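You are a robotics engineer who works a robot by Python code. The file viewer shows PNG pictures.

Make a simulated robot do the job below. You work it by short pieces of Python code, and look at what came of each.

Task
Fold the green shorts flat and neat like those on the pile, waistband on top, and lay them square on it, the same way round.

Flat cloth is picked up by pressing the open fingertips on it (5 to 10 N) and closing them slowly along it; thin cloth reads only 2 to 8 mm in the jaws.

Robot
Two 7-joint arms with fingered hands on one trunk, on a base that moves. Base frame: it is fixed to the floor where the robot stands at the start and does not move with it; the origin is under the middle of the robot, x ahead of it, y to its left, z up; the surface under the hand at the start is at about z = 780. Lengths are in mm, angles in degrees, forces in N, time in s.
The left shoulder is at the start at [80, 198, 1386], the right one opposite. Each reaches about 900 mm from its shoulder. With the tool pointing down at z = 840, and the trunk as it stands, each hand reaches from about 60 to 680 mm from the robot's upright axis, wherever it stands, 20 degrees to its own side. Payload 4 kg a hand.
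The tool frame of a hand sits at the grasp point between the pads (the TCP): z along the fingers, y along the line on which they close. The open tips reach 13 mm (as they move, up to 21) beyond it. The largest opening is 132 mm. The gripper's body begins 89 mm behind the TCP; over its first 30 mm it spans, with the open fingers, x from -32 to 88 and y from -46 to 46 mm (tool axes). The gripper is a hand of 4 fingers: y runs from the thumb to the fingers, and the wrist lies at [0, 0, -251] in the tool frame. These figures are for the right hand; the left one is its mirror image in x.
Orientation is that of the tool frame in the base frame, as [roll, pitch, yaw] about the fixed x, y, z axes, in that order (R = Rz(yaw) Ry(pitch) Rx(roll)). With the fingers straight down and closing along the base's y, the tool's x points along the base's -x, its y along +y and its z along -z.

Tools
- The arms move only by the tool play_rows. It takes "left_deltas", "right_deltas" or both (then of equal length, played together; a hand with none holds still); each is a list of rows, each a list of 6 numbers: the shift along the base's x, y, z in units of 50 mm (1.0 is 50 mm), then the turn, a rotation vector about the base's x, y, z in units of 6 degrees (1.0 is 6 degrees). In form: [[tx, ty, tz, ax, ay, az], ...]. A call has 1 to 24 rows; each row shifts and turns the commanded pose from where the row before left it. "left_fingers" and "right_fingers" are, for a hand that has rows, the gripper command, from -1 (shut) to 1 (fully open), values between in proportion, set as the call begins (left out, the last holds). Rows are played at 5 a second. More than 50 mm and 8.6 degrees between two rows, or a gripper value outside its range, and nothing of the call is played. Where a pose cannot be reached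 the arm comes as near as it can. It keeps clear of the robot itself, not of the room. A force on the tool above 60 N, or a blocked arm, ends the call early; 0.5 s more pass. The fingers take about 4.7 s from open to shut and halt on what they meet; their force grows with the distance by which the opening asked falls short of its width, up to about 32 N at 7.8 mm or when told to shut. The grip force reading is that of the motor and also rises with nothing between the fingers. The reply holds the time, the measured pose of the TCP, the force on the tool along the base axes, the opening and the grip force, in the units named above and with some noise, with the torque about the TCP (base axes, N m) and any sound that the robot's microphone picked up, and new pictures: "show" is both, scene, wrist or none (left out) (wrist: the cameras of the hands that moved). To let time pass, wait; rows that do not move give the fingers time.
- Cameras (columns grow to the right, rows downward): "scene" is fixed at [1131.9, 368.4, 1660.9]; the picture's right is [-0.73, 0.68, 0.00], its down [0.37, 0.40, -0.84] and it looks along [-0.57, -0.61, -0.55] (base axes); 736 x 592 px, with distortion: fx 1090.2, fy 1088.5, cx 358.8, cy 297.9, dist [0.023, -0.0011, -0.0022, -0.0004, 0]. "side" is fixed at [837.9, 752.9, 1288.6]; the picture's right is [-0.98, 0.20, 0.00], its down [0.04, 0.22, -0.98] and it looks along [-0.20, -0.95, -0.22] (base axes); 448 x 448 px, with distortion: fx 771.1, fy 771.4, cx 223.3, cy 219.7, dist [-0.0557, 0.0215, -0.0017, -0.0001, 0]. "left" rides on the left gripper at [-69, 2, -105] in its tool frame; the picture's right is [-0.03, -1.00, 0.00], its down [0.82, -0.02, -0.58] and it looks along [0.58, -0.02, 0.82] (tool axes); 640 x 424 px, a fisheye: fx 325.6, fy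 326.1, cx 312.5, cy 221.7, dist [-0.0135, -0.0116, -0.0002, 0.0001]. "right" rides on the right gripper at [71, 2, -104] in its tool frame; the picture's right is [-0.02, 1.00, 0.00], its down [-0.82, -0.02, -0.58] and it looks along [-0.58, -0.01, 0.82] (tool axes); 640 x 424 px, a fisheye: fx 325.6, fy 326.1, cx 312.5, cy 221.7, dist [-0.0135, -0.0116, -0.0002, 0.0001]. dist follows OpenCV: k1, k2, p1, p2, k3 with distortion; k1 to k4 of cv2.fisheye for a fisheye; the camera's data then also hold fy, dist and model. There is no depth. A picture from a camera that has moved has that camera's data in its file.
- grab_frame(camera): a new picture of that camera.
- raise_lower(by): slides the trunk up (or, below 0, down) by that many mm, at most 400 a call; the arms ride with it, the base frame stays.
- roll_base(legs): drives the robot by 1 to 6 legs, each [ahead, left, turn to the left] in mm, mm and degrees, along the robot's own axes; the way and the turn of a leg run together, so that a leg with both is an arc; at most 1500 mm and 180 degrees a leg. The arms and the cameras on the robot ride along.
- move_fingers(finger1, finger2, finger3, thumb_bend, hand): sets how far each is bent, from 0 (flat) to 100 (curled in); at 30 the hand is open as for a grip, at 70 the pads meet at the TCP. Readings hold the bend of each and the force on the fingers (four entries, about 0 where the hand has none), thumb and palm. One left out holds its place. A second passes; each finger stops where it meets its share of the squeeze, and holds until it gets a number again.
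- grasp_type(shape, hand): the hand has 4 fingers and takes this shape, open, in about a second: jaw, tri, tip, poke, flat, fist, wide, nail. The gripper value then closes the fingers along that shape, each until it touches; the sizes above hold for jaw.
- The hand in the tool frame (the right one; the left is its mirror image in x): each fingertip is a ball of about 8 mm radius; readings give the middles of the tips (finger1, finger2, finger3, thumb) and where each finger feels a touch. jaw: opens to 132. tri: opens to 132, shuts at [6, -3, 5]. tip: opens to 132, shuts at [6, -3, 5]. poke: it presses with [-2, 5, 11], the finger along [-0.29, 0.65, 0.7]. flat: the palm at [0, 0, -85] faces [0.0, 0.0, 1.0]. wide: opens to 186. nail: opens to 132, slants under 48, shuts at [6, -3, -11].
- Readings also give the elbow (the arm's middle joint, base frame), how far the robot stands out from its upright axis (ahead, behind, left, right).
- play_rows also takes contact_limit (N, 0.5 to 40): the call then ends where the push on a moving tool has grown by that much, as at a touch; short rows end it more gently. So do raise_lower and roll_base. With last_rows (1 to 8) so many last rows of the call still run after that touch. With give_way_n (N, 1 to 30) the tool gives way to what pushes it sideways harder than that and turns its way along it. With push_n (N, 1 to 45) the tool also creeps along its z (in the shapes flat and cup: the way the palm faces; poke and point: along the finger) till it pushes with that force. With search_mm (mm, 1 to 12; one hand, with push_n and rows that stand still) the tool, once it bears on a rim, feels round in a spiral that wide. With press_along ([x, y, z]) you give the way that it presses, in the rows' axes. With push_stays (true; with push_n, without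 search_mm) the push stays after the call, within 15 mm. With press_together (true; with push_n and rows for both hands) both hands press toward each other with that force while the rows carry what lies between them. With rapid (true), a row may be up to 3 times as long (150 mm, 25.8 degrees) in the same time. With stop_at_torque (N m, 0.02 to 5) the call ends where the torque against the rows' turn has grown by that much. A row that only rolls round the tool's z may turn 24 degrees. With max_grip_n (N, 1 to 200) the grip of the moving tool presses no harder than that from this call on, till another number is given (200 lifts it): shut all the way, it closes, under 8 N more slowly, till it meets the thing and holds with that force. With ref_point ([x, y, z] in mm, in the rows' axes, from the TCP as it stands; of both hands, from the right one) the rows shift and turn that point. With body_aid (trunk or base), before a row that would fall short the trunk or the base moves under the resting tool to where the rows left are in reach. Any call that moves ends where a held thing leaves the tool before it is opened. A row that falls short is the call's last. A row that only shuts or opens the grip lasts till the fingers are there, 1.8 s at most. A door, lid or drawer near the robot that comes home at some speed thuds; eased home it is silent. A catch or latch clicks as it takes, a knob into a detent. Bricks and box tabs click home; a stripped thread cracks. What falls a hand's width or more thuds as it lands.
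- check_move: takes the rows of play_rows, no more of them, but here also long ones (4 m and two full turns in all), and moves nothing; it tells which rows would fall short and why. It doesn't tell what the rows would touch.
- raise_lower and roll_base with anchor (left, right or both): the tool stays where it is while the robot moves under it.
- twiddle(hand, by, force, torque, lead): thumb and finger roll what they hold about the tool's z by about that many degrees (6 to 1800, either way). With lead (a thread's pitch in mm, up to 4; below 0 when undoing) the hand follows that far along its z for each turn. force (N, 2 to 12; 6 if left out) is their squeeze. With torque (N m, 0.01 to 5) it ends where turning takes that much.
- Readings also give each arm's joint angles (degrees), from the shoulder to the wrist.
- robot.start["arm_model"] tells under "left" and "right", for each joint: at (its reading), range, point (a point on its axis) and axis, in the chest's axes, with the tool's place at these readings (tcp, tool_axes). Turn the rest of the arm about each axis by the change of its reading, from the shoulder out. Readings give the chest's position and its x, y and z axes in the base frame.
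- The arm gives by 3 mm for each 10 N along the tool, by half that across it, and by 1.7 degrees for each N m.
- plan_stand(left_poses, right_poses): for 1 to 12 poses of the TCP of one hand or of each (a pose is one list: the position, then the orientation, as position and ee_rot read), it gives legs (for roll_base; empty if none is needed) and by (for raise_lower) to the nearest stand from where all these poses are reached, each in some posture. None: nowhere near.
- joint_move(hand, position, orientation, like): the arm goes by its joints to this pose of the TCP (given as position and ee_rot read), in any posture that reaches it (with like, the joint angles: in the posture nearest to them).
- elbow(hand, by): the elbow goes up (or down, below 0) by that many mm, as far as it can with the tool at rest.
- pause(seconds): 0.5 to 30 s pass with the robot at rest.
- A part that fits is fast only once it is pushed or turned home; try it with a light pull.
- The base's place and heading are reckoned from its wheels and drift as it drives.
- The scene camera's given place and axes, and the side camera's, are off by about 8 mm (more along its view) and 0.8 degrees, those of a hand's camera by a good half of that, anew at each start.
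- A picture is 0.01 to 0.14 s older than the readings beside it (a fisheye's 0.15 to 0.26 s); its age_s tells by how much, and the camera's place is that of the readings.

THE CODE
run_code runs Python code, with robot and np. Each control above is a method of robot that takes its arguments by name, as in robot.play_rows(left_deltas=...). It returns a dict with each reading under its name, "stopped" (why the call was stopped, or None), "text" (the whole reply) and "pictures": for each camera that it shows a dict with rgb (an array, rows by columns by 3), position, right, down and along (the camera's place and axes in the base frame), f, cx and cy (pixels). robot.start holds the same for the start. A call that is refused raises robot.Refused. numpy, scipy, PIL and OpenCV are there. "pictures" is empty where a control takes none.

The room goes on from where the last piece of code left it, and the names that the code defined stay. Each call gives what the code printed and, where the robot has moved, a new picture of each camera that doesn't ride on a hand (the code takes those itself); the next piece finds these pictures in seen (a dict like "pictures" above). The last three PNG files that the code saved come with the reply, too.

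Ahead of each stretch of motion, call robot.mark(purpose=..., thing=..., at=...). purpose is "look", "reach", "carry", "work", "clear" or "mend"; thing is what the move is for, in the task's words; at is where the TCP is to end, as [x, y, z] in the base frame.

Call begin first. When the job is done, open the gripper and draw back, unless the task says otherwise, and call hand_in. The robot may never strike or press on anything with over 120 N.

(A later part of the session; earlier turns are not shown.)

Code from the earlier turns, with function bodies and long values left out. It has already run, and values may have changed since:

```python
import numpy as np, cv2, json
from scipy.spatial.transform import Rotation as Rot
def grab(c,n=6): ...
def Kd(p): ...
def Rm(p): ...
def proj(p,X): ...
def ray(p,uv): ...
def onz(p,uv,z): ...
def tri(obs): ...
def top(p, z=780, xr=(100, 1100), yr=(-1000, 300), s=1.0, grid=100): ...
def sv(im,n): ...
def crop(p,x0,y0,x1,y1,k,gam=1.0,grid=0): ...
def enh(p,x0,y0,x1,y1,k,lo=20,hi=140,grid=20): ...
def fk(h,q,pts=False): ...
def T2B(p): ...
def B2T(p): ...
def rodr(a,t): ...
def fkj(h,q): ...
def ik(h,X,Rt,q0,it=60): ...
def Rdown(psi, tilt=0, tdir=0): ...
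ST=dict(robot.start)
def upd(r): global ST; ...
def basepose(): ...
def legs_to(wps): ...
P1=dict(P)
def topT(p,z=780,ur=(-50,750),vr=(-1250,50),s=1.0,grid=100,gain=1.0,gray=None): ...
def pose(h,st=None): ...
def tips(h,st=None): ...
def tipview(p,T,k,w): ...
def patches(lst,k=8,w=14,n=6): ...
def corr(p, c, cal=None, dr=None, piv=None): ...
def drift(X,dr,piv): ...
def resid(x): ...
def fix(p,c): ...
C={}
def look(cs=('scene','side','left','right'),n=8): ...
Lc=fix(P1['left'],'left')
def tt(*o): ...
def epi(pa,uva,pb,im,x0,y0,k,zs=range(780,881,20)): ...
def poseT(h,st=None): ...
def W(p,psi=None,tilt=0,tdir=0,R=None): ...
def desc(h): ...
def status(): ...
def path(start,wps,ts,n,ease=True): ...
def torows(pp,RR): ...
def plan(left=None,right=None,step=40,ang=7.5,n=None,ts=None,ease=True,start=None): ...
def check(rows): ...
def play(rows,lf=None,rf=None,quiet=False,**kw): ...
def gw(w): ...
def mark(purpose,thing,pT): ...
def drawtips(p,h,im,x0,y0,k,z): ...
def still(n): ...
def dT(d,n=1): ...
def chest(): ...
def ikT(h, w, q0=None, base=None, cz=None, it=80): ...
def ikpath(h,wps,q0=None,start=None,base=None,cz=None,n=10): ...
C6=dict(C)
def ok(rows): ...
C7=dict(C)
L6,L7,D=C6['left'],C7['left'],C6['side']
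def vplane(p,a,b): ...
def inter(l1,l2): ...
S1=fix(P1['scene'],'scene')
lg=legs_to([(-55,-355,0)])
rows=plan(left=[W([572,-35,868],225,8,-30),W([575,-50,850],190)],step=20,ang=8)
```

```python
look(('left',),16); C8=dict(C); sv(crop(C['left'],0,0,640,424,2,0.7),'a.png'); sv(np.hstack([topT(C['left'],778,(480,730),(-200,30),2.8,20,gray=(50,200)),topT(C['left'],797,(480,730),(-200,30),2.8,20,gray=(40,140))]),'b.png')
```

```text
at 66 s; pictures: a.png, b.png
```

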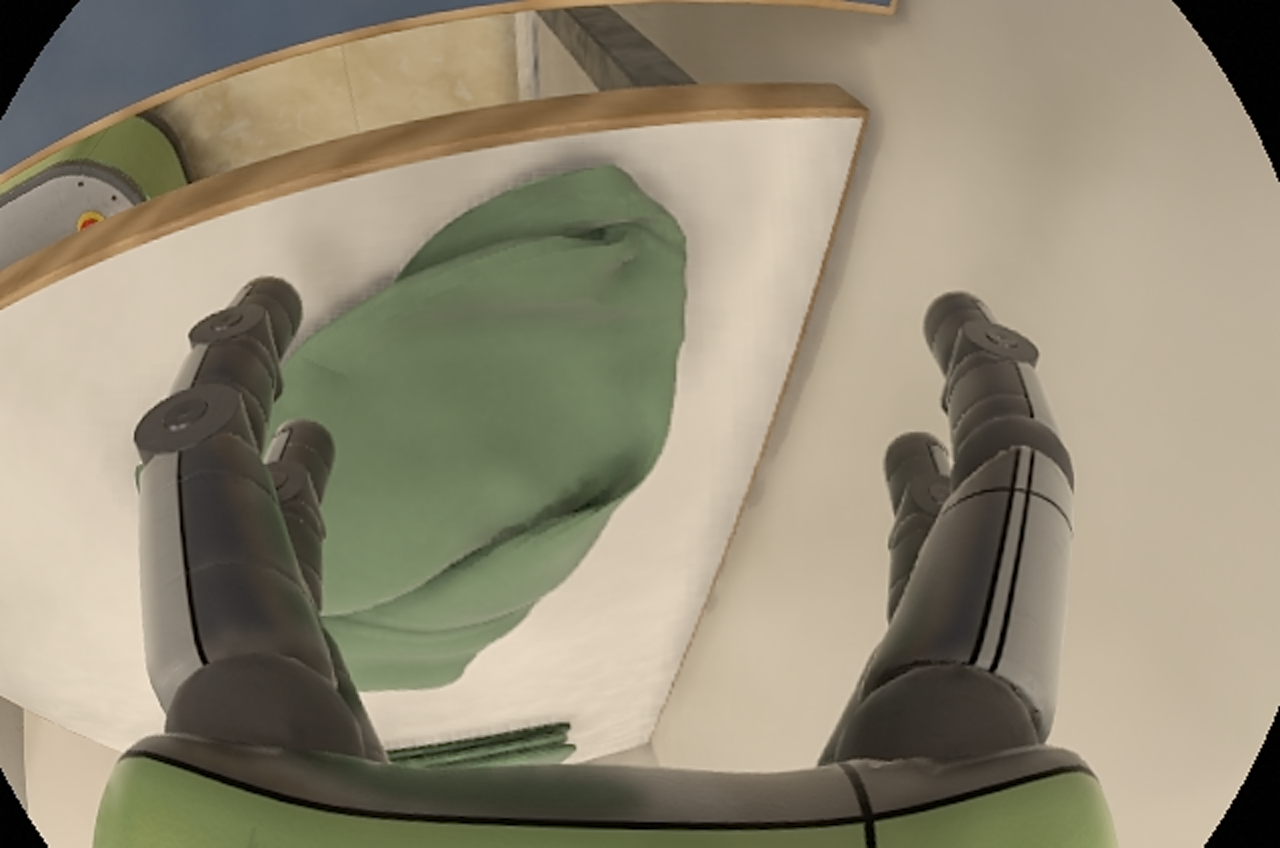

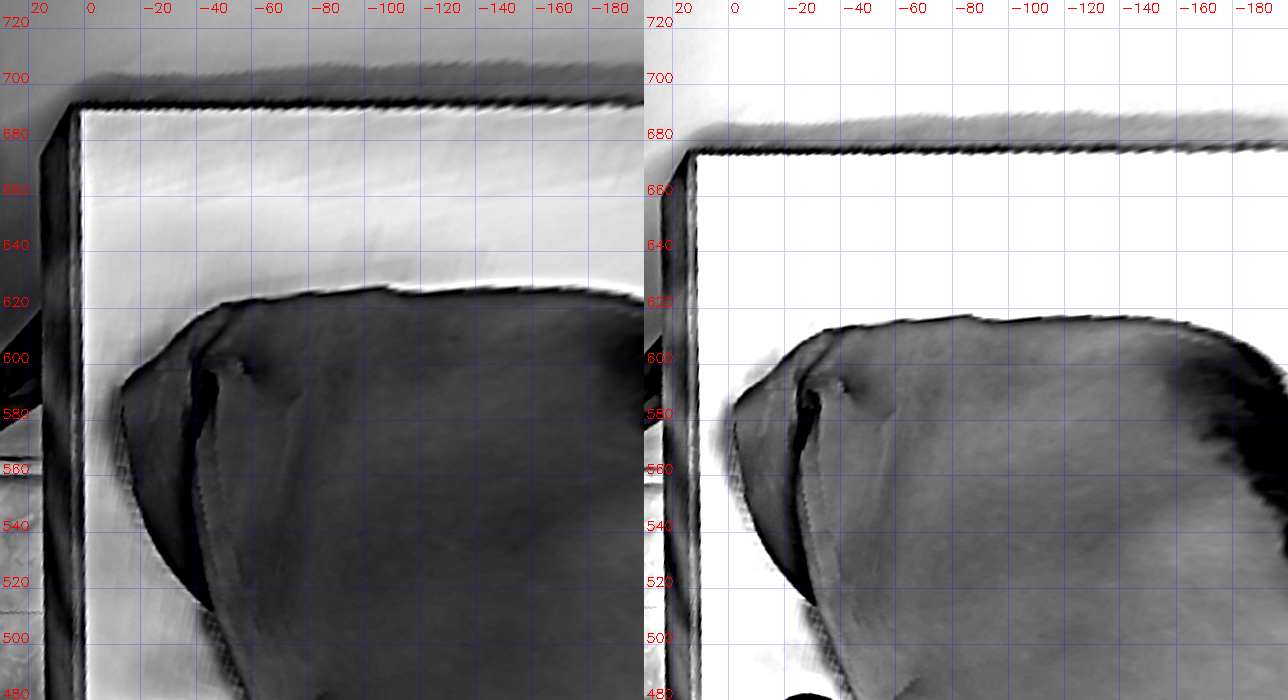

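```python
rows=plan(left=[W([570,-35,865],225,8,-30),W([576,-51,838],188),W([577,-51,812],186)],step=20,ang=8)
ok(rows)
mark('mend','waistband corner of the green shorts',[577,-51,800])
play(rows,lf=gw(58),quiet=True)
r=play({'left':still(8)},push_n=7)
print(B2T(tips('left')).round(1))
look(('left',),4); sv(crop(C['left'],120,50,520,380,3,0.6),'a.png')
```

```text
15 rows; every row is in reach
left joints allow a turn about the tool's z of: [40.0, -300.0]
left joints allow a turn about the tool's z of: [40.0, -290.0]
t 71.6 stopped None base [ -55. -353.] -0.4 chest z 1325.7
left T[578.0, -51.4, 797.6] x=[-0.99, -0.1, 0.0] z=[0.0, -0.01, -1.0] w=57.5 gf=0.0 F=[0.4, 1.3, 5.6] ff=[0.1, 0.1, 0.1, 0.0, 0.0, 0.0] q=[11, 44, 1, 40, 148, 103, -127]
right T[427.7, -430.8, 1015.7] x=[-0.03, -0.87, -0.49] z=[0.76, 0.3, -0.58] w=43.6 gf=0.1 F=[-0.3, 0.7, -0.2] ff=[0.0, 0.0, 0.0, 0.0, 0.1, 0.0] q=[-13, -39, 42, 119, 165, 80, 6]
[[592.5 -12.9 791.4]
 [556.3 -17.4 792.7]
 [564.6 -90.3 792.7]
 [599.7 -86.7 792.9]]
at 72 s; pictures: scene, side, a.png
```

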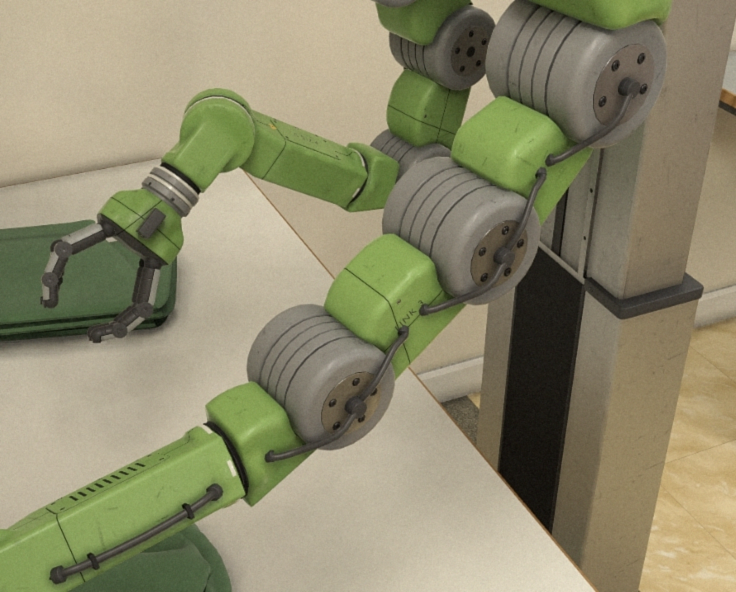

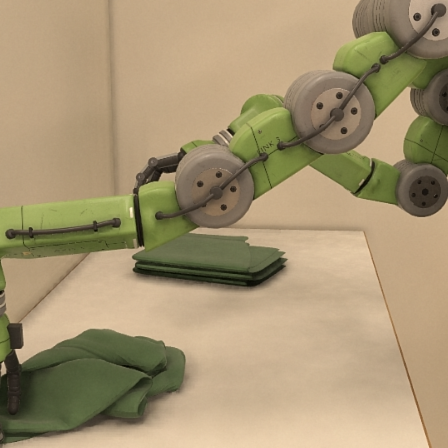

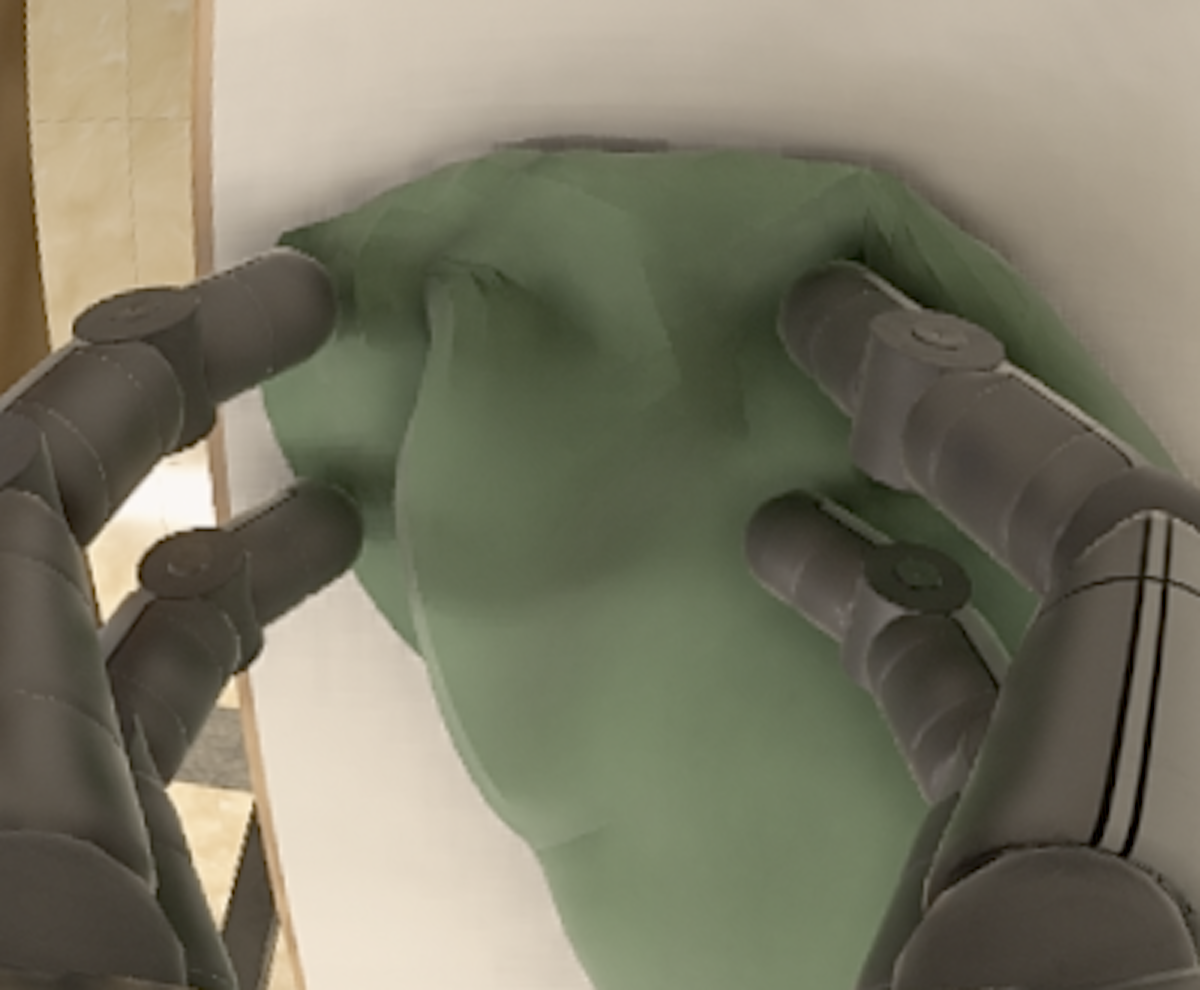

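```python
r=play({'left':still(13)},lf=-1,push_n=7)
print(ST['left_fingertips'])
look(('left',),4); sv(crop(C['left'],120,50,520,380,3,0.6),'a.png')
```

```text
left joints allow a turn about the tool's z of: [40.0, -290.0]
t 77.4 stopped None base [ -55. -353.] -0.4 chest z 1325.6
left T[578.4, -51.8, 797.1] x=[-0.99, -0.1, -0.0] z=[0.0, -0.0, -1.0] w=0.6 gf=32.2 F=[0.9, 0.4, 6.4] ff=[0.1, 0.0, 0.0, 0.0, 0.0, 0.0] q=[11, 44, 1, 40, 148, 102, -127]
right T[427.8, -430.9, 1015.8] x=[-0.03, -0.87, -0.49] z=[0.76, 0.3, -0.58] w=43.6 gf=0.0 F=[-0.8, 0.7, -0.1] ff=[0.0, 0.1, 0.1, 0.0, 0.0, 0.0] q=[-13, -39, 42, 119, 165, 80, 6]
[[-17.9, 9.3, 4.8], [18.1, -0.7, 4.9], [18.9, -18.5, 4.3], [-18.4, -6.4, 4.8]]
at 77 s; pictures: scene, side, a.png
```

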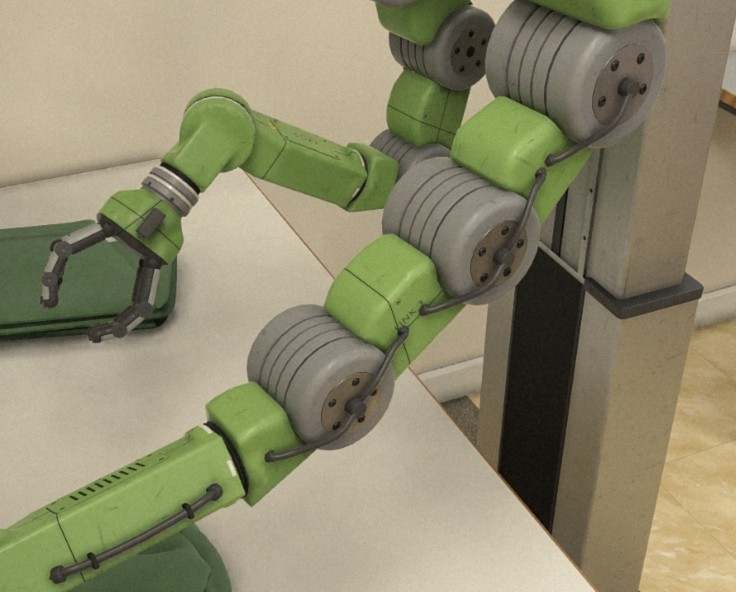

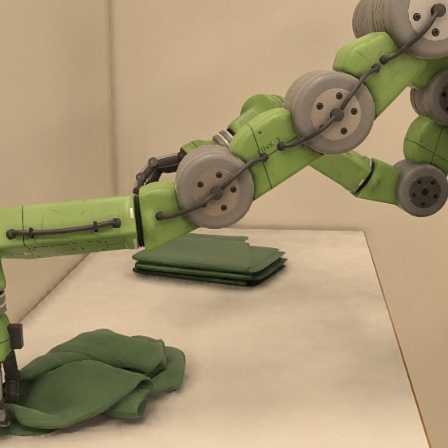

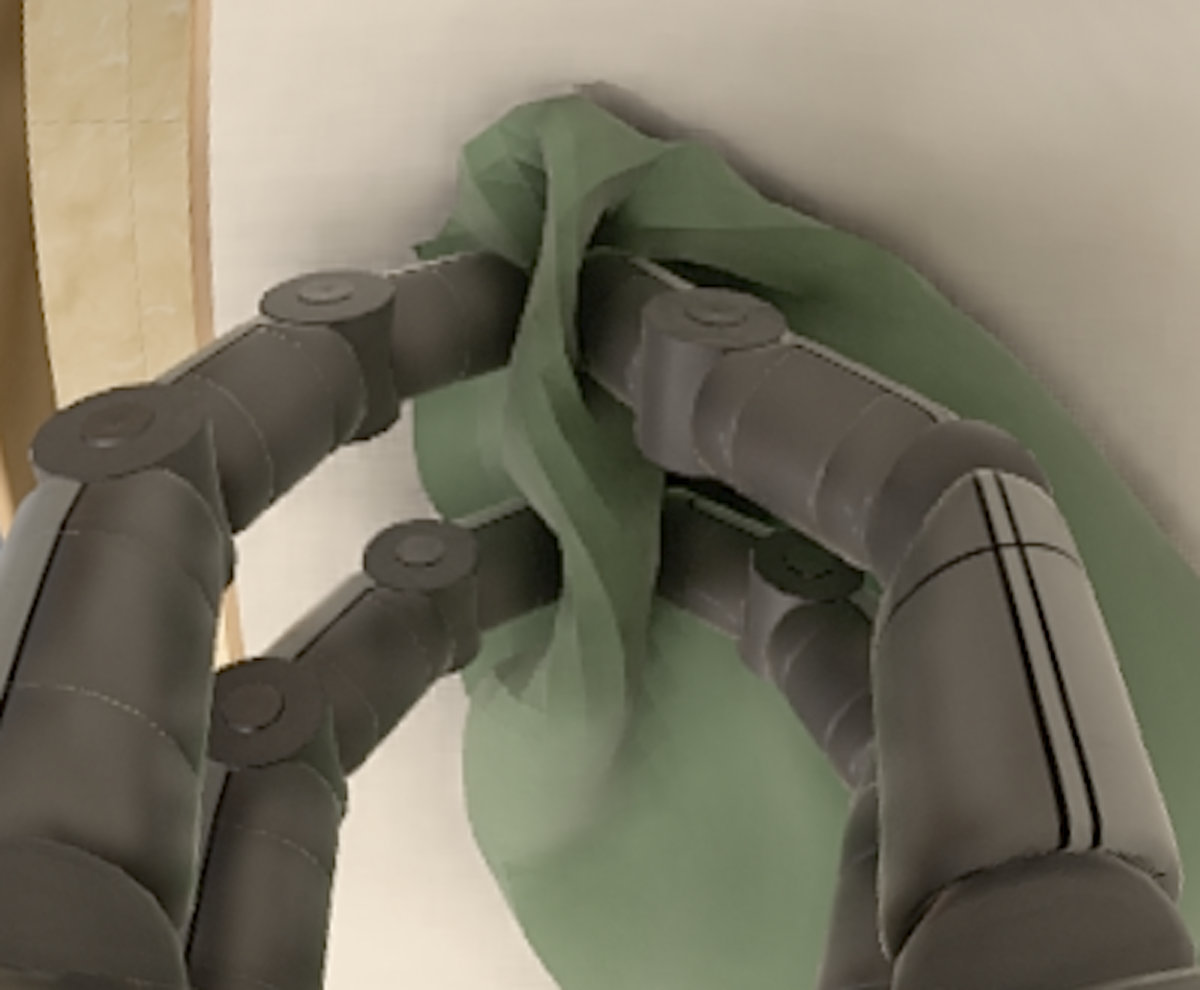

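```python
wl=[W([570,-65,880],195,5,0),W([540,-150,1080],240,30,0),W([505,-230,1280],290,58,0)]
wr=[W([420,-450,1016],255,55,20),W([400,-490,1005],255,55,18),W([385,-520,995],255,55,15)]
rows=plan(left=wl,right=wr,step=32,ang=7)
ok(rows)
mark('work','green shorts',[505,-230,1370])
play(rows,quiet=True)
r=upd(robot.raise_lower(by=90)); status(); print(ST['left_fingertips'])
look(('left','right'),1); sv(crop(C['left'],0,0,640,424,2,0.7),'a.png'); sv(crop(C['right'],0,0,640,424,2,0.7),'b.png')
```

```text
21 rows; right hand would fall short: row 7, 8, 9, 10, 11, 13, 15 (row 7: joint 4, 5 at its end (1 is at the shoulder); short by 7.0 mm and 0.0 degrees; the last pose is in reach with the trunk moved by -50.0 mm; with body_aid the robot looks for a place from which the rows are in reach)
Traceback (most recent call last):
  File "code42", line 5, in <module>
    ok(rows)
    ~~^^^^^^
  File "code36", line 14, in ok
    assert 'every row is in reach' in t, 'not in reach'
           ^^^^^^^^^^^^^^^^^^^^^^^^^^^^
AssertionError: not in reach
at 77 s; pictures: scene, side
```

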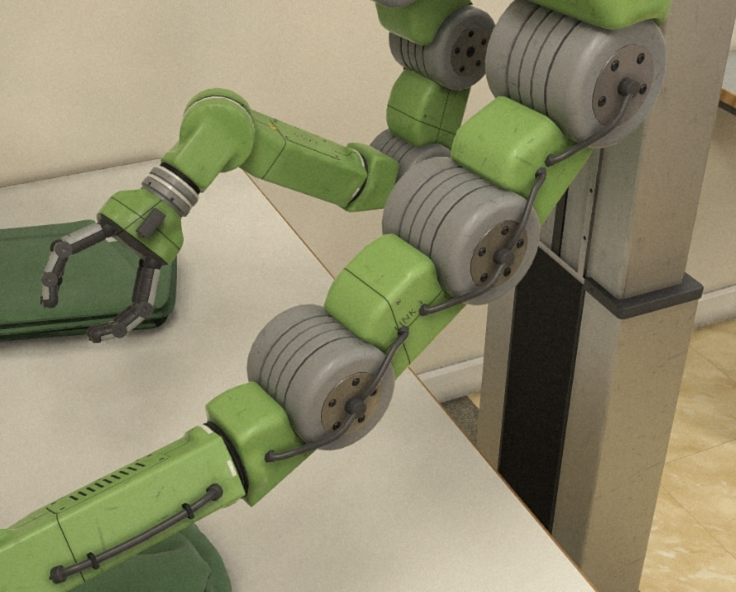

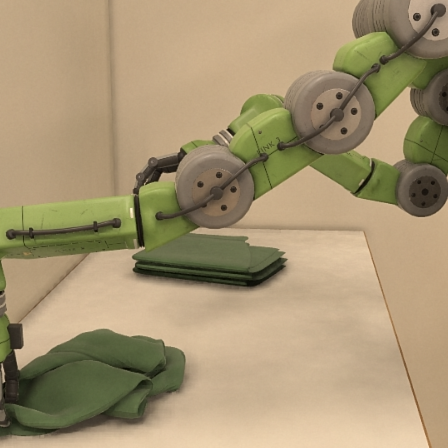

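```python
wl=[W([570,-65,880],195,5,0),W([540,-150,1080],240,30,0),W([505,-220,1280],290,58,0)]
rows=plan(left=wl,step=32,ang=7)
ok(rows)
mark('work','green shorts',[505,-220,1370])
play(rows,quiet=True)
r=upd(robot.raise_lower(by=90)); status(); print(ST['left_fingertips'])
look(('left','right'),1); sv(crop(C['left'],0,0,640,424,2,0.7),'a.png'); sv(crop(C['right'],0,0,640,424,2,0.7),'b.png')
```

```text
21 rows; every row is in reach
left joints allow a turn about the tool's z of: [150.0, -220.0]
t 84.7 stopped None base [ -55. -353.] -0.4 chest z 1414.1
left T[503.9, -219.5, 1365.8] x=[0.18, -0.94, 0.29] z=[0.84, -0.0, -0.54] w=0.6 gf=31.8 F=[3.4, 0.5, 0.6] ff=[0.0, 0.0, 0.0, 0.0, 0.0, 0.1] q=[-13, 7, 57, 107, 107, 149, -38]
right T[428.0, -430.4, 1105.0] x=[-0.03, -0.87, -0.49] z=[0.76, 0.3, -0.58] w=43.6 gf=0.0 F=[0.5, 0.5, 0.4] ff=[0.0, 0.0, 0.1, 0.0, 0.0, 0.1] q=[-13, -40, 43, 118, 165, 80, 6]
[[-18.6, 7.3, 4.1], [17.5, -1.4, 3.0], [18.9, -18.5, 4.3], [-18.6, -6.3, 6.0]]
at 86 s; pictures: scene, side, a.png, b.png
```

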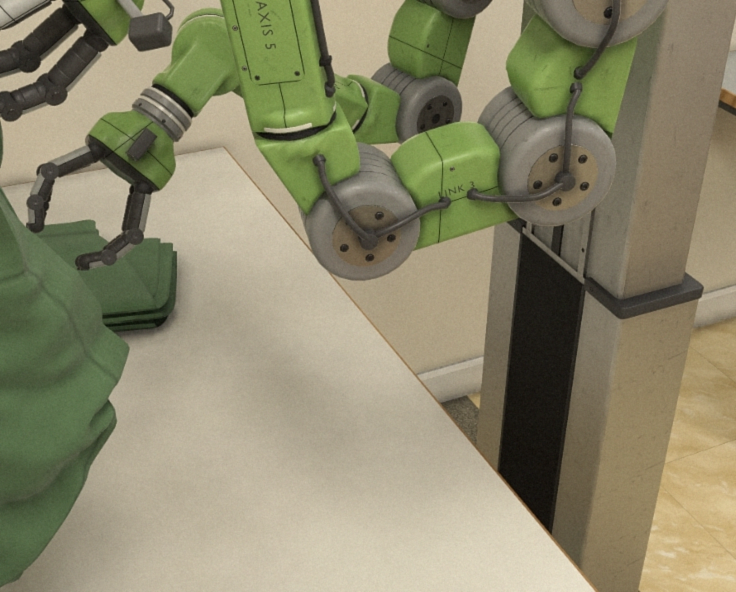

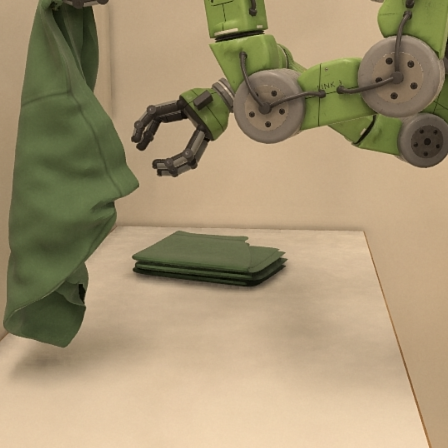

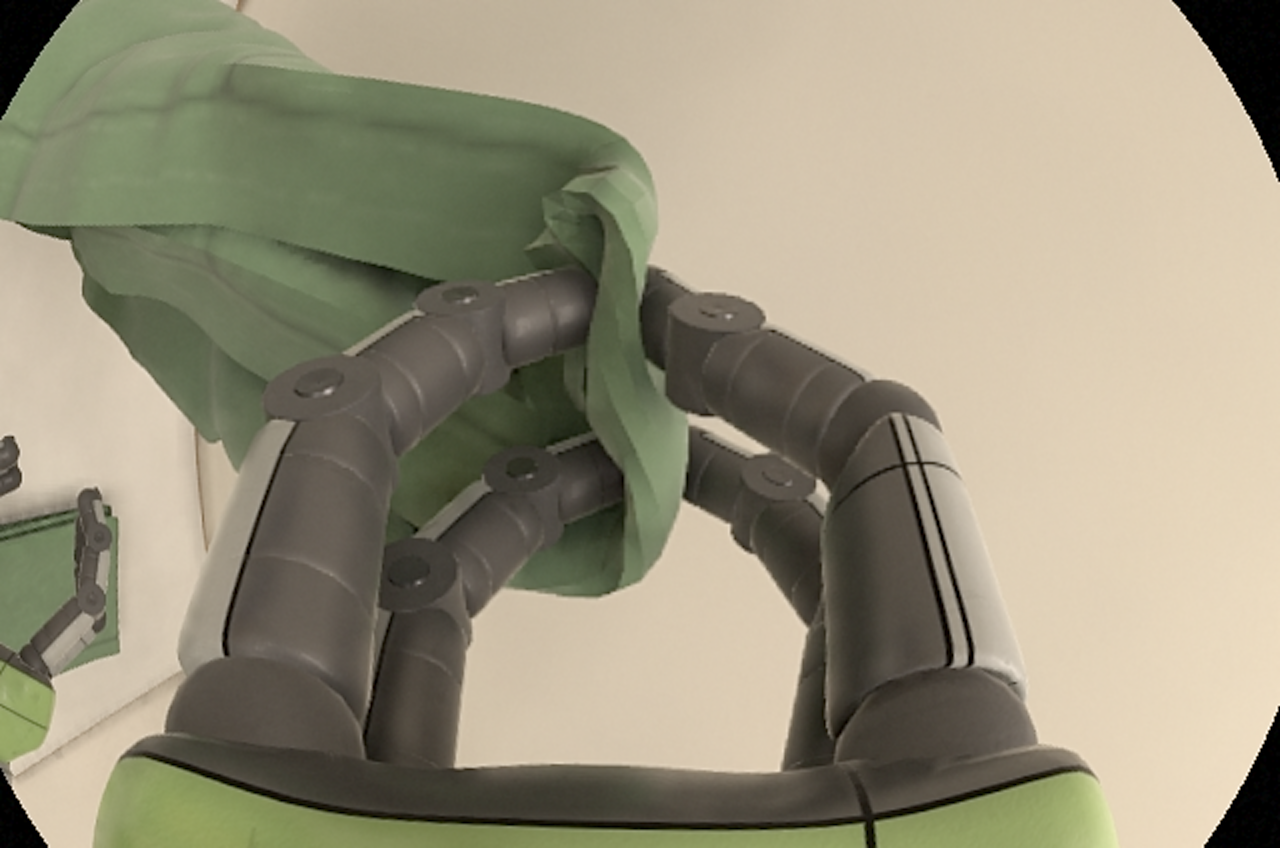

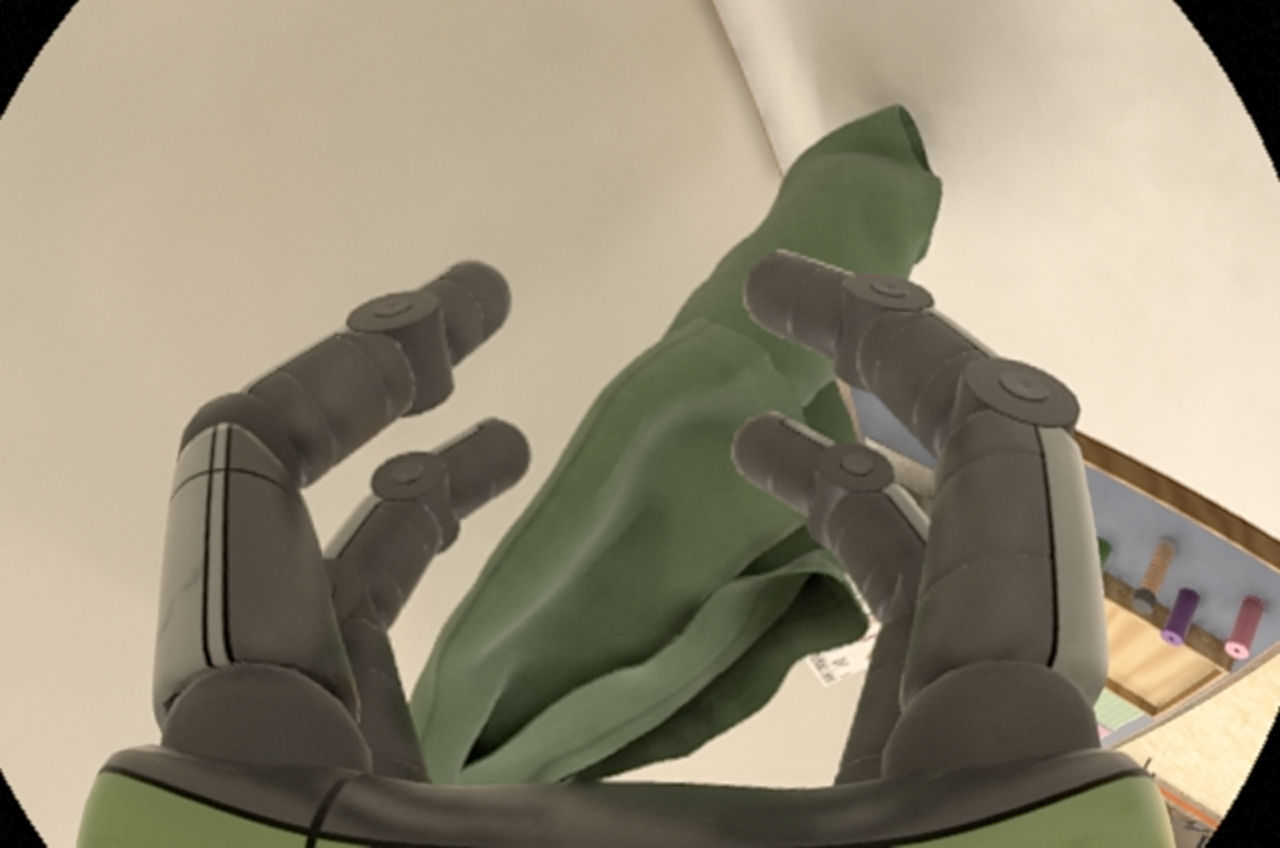

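```python
look(n=2); C9=dict(C)
sv(enh(C['side'],0,0,170,360,3.3,15,130),'a.png'); sv(enh(C['scene'],0,150,150,592,2.6,15,130),'b.png'); sv(enh(C['right'],190,140,460,400,4.5,20,140),'c.png')
print(robot.pause(seconds=0.5)['clock'] if False else '')
```

```text
at 91 s; pictures: a.png, b.png, c.png
```

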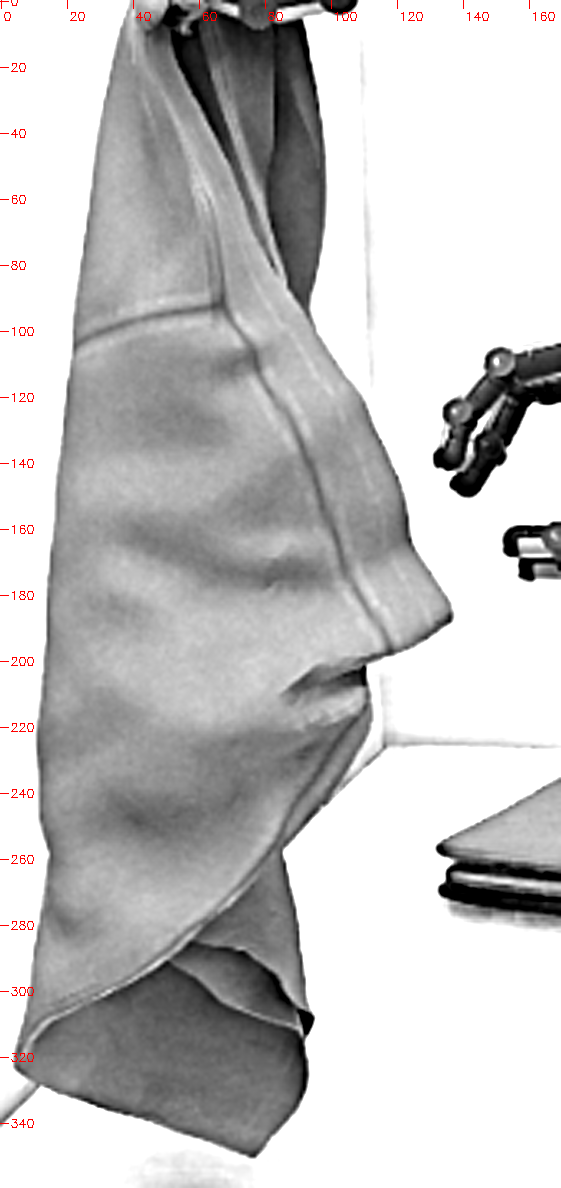

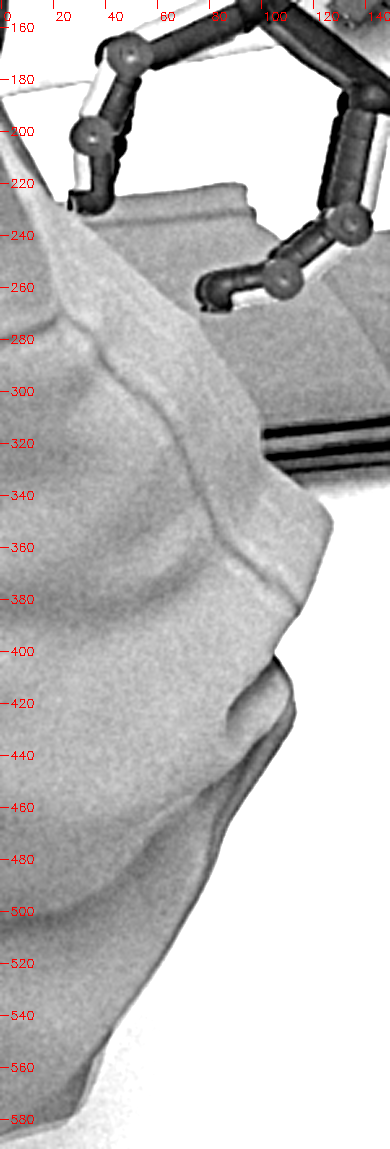

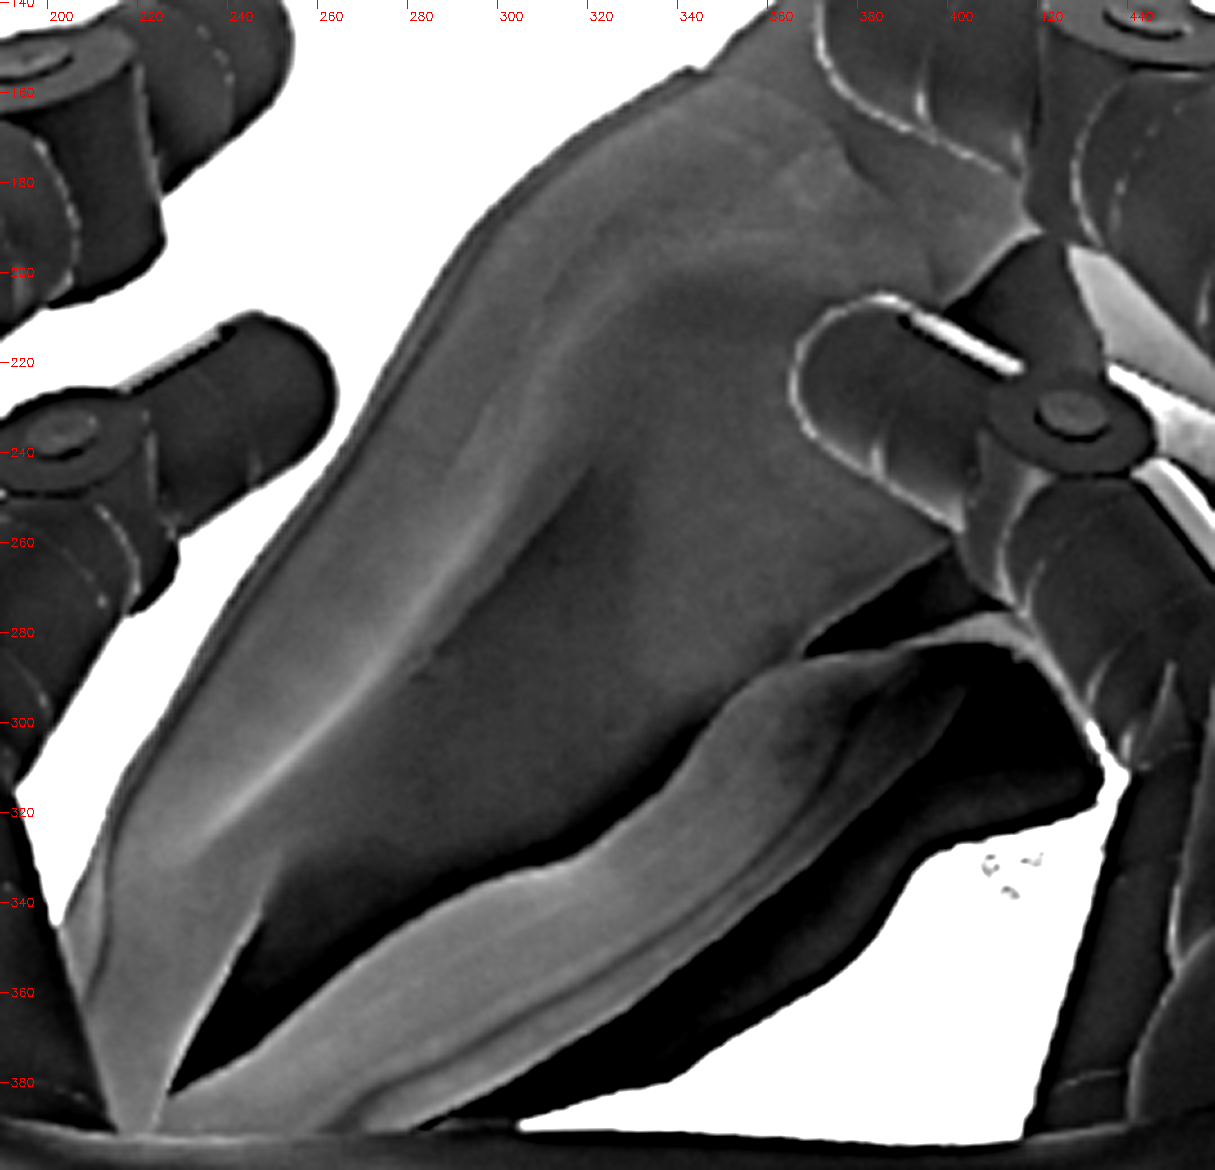

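```python
S,D,R9=C9['scene'],C9['side'],C9['right']
print('corner',tt((S,(126,351)),(D,(136,187))),'line at seam',tt((S,(114,384)),(D,(117,197))),'centre seam',tt((S,(22,272)),(D,(67,92))))
mark('reach','waistband of the green shorts',[504,-220,1366])
r=upd(robot.roll_base(legs=legs_to([(-170,-355,0)]),anchor='left')); status(); print(r['text'][-400:])
wl=[W([495,-300,1225],290,52,0)]
wr=[W([290,-400,1060],225,62,12),W([290,-340,1030],192,64,8)]
rows=plan(left=wl,right=wr,step=15,ang=6)
ok(rows); print(ikpath('right',wr))
```

```text
corner ([412.0, -248.0, 1080.0], [1.2, 1.2]) line at seam ([433.0, -215.0, 1072.0], [1.7, 1.7]) centre seam ([491.0, -184.0, 1222.0], [0.5, 0.5])
t 94.1 stopped None base [-170. -354.] 0.2 chest z 1414.0
left T[506.4, -218.8, 1365.9] x=[0.18, -0.94, 0.29] z=[0.84, -0.0, -0.54] w=0.6 gf=32.2 F=[0.3, 1.8, -0.1] ff=[0.0, 0.1, 0.1, 0.0, 0.1, 0.0] q=[-9, 28, 36, 96, 126, 128, -23]
right T[316.0, -429.6, 1104.8] x=[-0.03, -0.87, -0.49] z=[0.76, 0.3, -0.58] w=43.6 gf=0.1 F=[-0.4, -0.1, 0.9] ff=[0.0, 0.0, 0.1, 0.1, 0.1, 0.0] q=[-12, -40, 43, 119, 165, 80, 6]
.6, -29.6, 4.7], [17.6, -29.8, 3.8]]
right_joint angles: [-12.5, -39.7, 43.2, 118.6, 165.0, 80.1, 5.8]
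right_elbow: [106.0, -495.0, 1120.0]
trunk travel left (down, up): [-824.0, 16.0]
robot x, y, heading: [149.8, -286.3, -17.4]
stands out: [700.0, 280.0, 280.0, 280.0]
chest position: [153.2, -289.1, 1414.0]
chest axes: [[0.9544, -0.2987, -0.0029], [0.2987, 0.9544, 0.0001], [0.0028, -0.0009, 1.0]]
13 rows; every row is in reach
(array([-49.24380521, -20.91087608,   7.22492852, 120.75052383,
       116.93454442,  69.18490723, 114.6525485 ]), (np.float64(0.24098884115828542), np.float64(0.061839388236849514)), (np.float64(0.20128270762368108), np.float64(0.0354368558136889)))
at 95 s; pictures: scene, side
```

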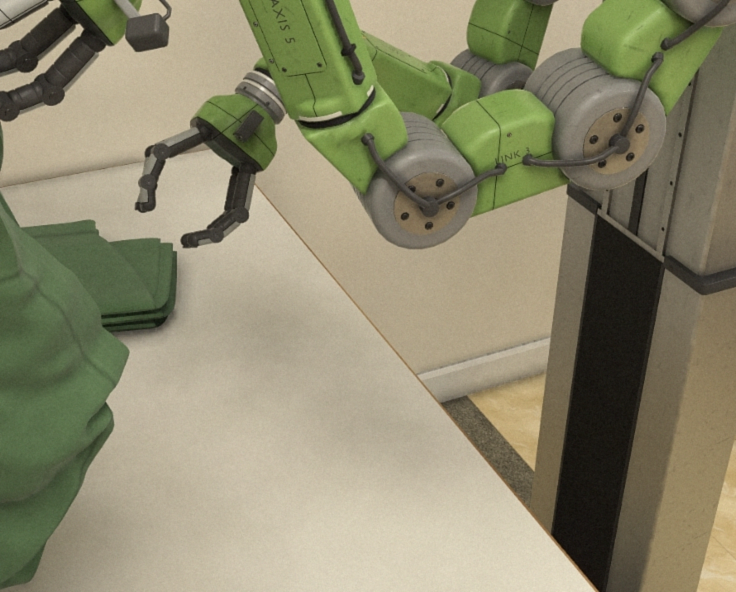

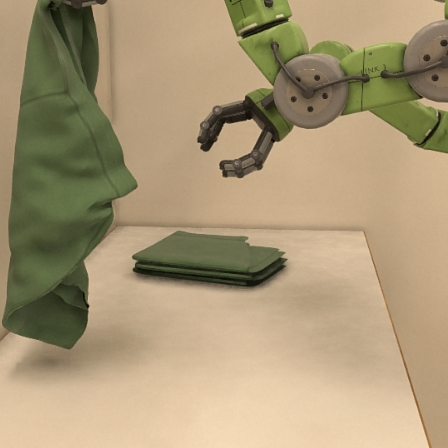

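```python
wl=[W([505,-220,1325],278,56,-7),W([505,-220,1283],267,54,-14)]
wr=[W([300,-370,1085],232,60,20),W([295,-295,1062],207,65,26)]
rows=plan(left=wl,right=wr,step=18,ang=6)
ok(rows); print(ikpath('right',wr))
mark('reach','waistband corner of the green shorts',[295,-295,1062])
play(rows,rf=gw(85))
look(n=2); C10=dict(C); sv(crop(C['right'],0,0,640,424,2,0.7),'a.png'); sv(enh(C['side'],0,0,220,400,3,15,130),'b.png'); sv(enh(C['scene'],0,150,260,592,2.6,15,130),'c.png')
```

```text
10 rows; every row is in reach
(array([-41.11807464, -21.21732506,   9.9958368 , 123.60753455,
       146.25253011,  57.93211658,  92.21273226]), (np.float64(0.19826887306681917), np.float64(0.07204652379338748)), (np.float64(0.14882312212773863), np.float64(0.0567038743041337)))
left joints allow a turn about the tool's z of: [140.0, -210.0]
right joints allow a turn about the tool's z of: [80.0, -280.0]
t 99.4 stopped None base [-170. -354.] 0.2 chest z 1414.1
left T[503.7, -218.9, 1283.5] x=[-0.13, -0.98, 0.16] z=[0.79, -0.2, -0.59] w=0.6 gf=32.7 F=[1.1, -0.5, -0.1] ff=[0.0, 0.0, 0.0, 0.1, 0.1, 0.0] q=[-2, 21, 30, 99, 149, 120, -36]
right T[293.6, -294.2, 1062.5] x=[-0.37, -0.2, -0.91] z=[0.81, 0.4, -0.42] w=83.0 gf=0.1 F=[-0.5, 0.9, -0.5] ff=[0.0, 0.0, 0.1, 0.0, 0.0, 0.0] q=[-42, -31, 26, 114, 145, 56, 95]
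at 101 s; pictures: scene, side, a.png, b.png, c.png
```

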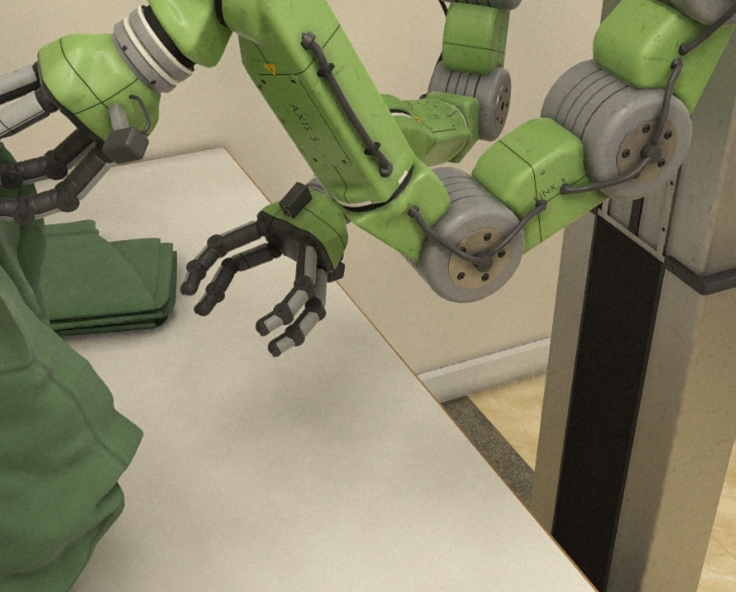

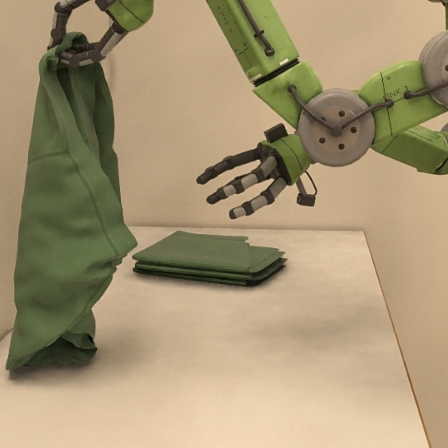

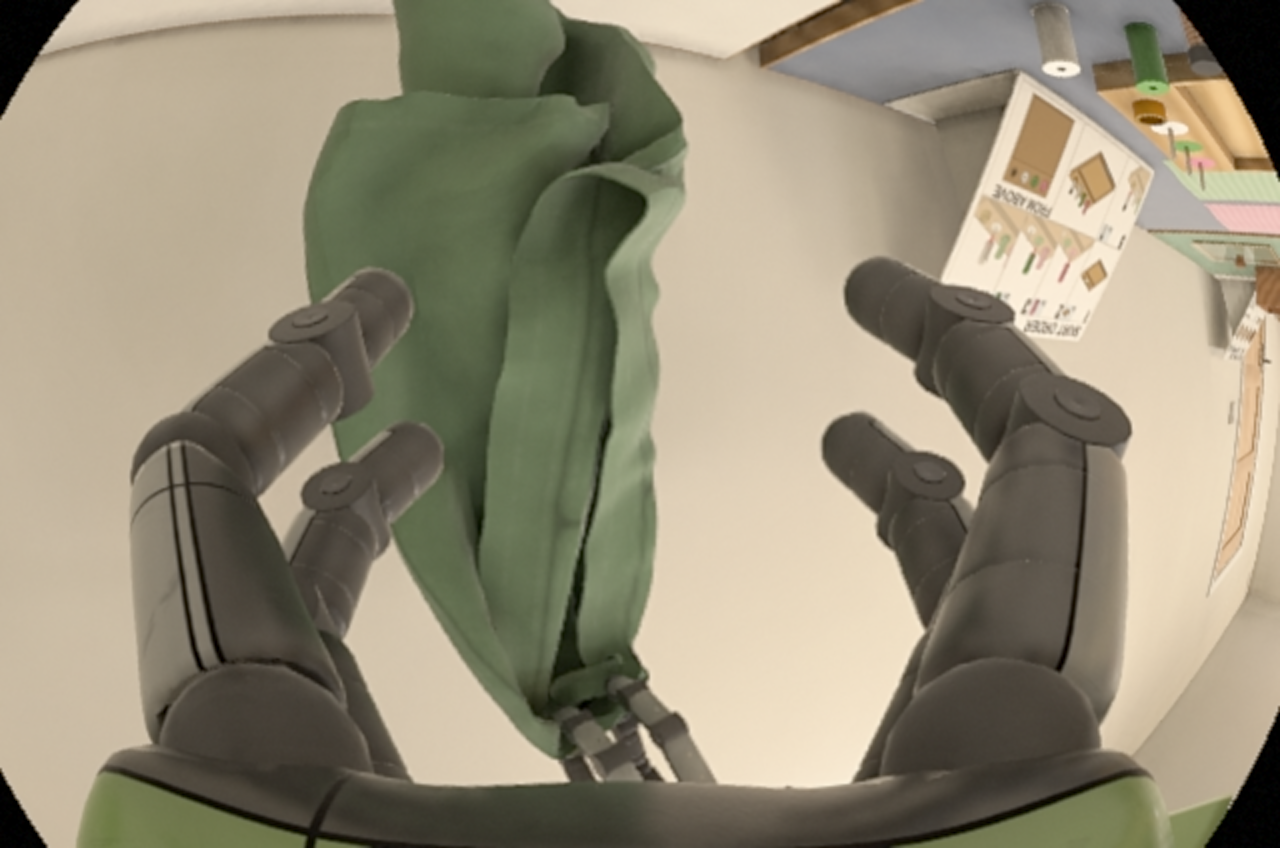

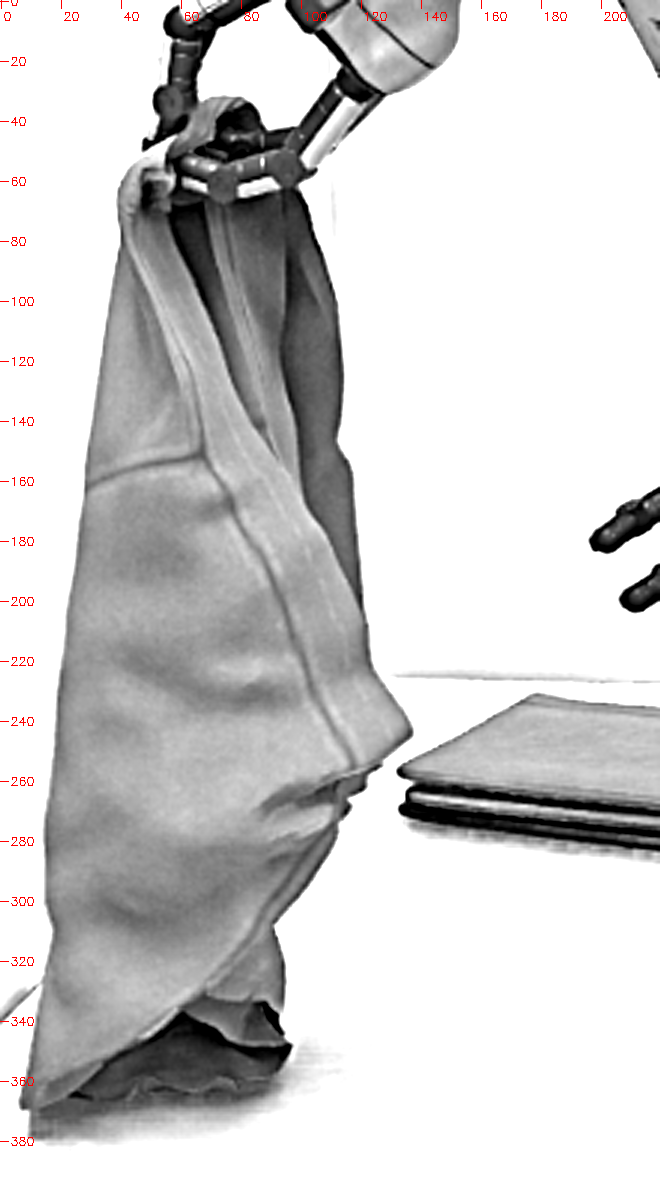

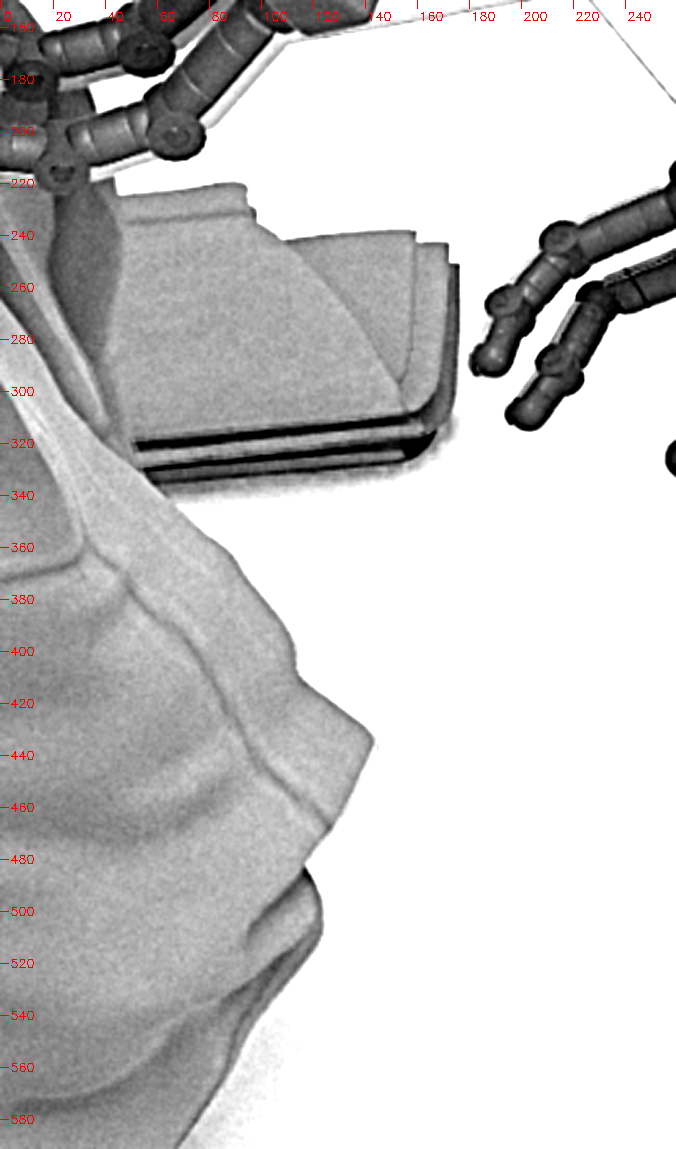

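```python
look(('right','side','scene'),3); C10=dict(C); S,D,R=C['scene'],C['side'],C['right']
im=enh(R,210,40,370,230,6,25,140)
# left strand's rim from side+scene, drawn in the right picture
for s_,d_ in [((142,434),(137,244)),((112,409),(123,222)),((126,467),(117,257)),((97,443),(103,231)),((33,358),(67,152))]:
    X,e=tri([(S,s_),(D,d_)]); u=proj(R,X)[0]; print(B2T(X).round(0),e,u.round(0))
    cv2.circle(im,(int((u[0]-210+.5)*6),int((u[1]-40+.5)*6)),4,(255,0,0),-1)
sv(im,'a.png')
# the same rim in the earlier right picture (C9) for a second view
print(tt((R,(323,97)),(D,(137,244))),tt((R,(323,97)),(S,(142,434))))
for uv in [(300,83),(275,92),(258,130),(250,180),(305,135),(323,97)]:
    print(uv,[ (B2T(R['position']+ray(R,[uv])[0]*t).round(0).tolist()) for t in (220,250,280)])
```

```text
[ 410. -231.  997.] [0.4, 0.4] [322.  99.]
[ 433. -239. 1028.] [0.4, 0.4] [301. 138.]
[ 434. -206.  984.] [0.8, 0.8] [335.  92.]
[ 455. -206. 1022.] [0.8, 0.8] [324. 134.]
[ 496. -188. 1139.] [0.3, 0.3] [322. 244.]
([410.0, -231.0, 996.0], [0.8, 0.8]) ([410.0, -231.0, 996.0], [0.9, 0.9])
(300, 83) [[376.0, -265.0, 995.0], [402.0, -253.0, 988.0], [429.0, -242.0, 980.0]]
(275, 92) [[383.0, -280.0, 1001.0], [411.0, -270.0, 994.0], [438.0, -261.0, 988.0]]
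(258, 130) [[390.0, -289.0, 1026.0], [419.0, -281.0, 1023.0], [448.0, -273.0, 1020.0]]
(250, 180) [[393.0, -295.0, 1059.0], [422.0, -287.0, 1061.0], [451.0, -280.0, 1062.0]]
(305, 135) [[380.0, -260.0, 1030.0], [407.0, -248.0, 1027.0], [434.0, -235.0, 1025.0]]
(323, 97) [[371.0, -250.0, 1004.0], [397.0, -237.0, 998.0], [423.0, -223.0, 992.0]]
at 101 s; pictures: a.png
```

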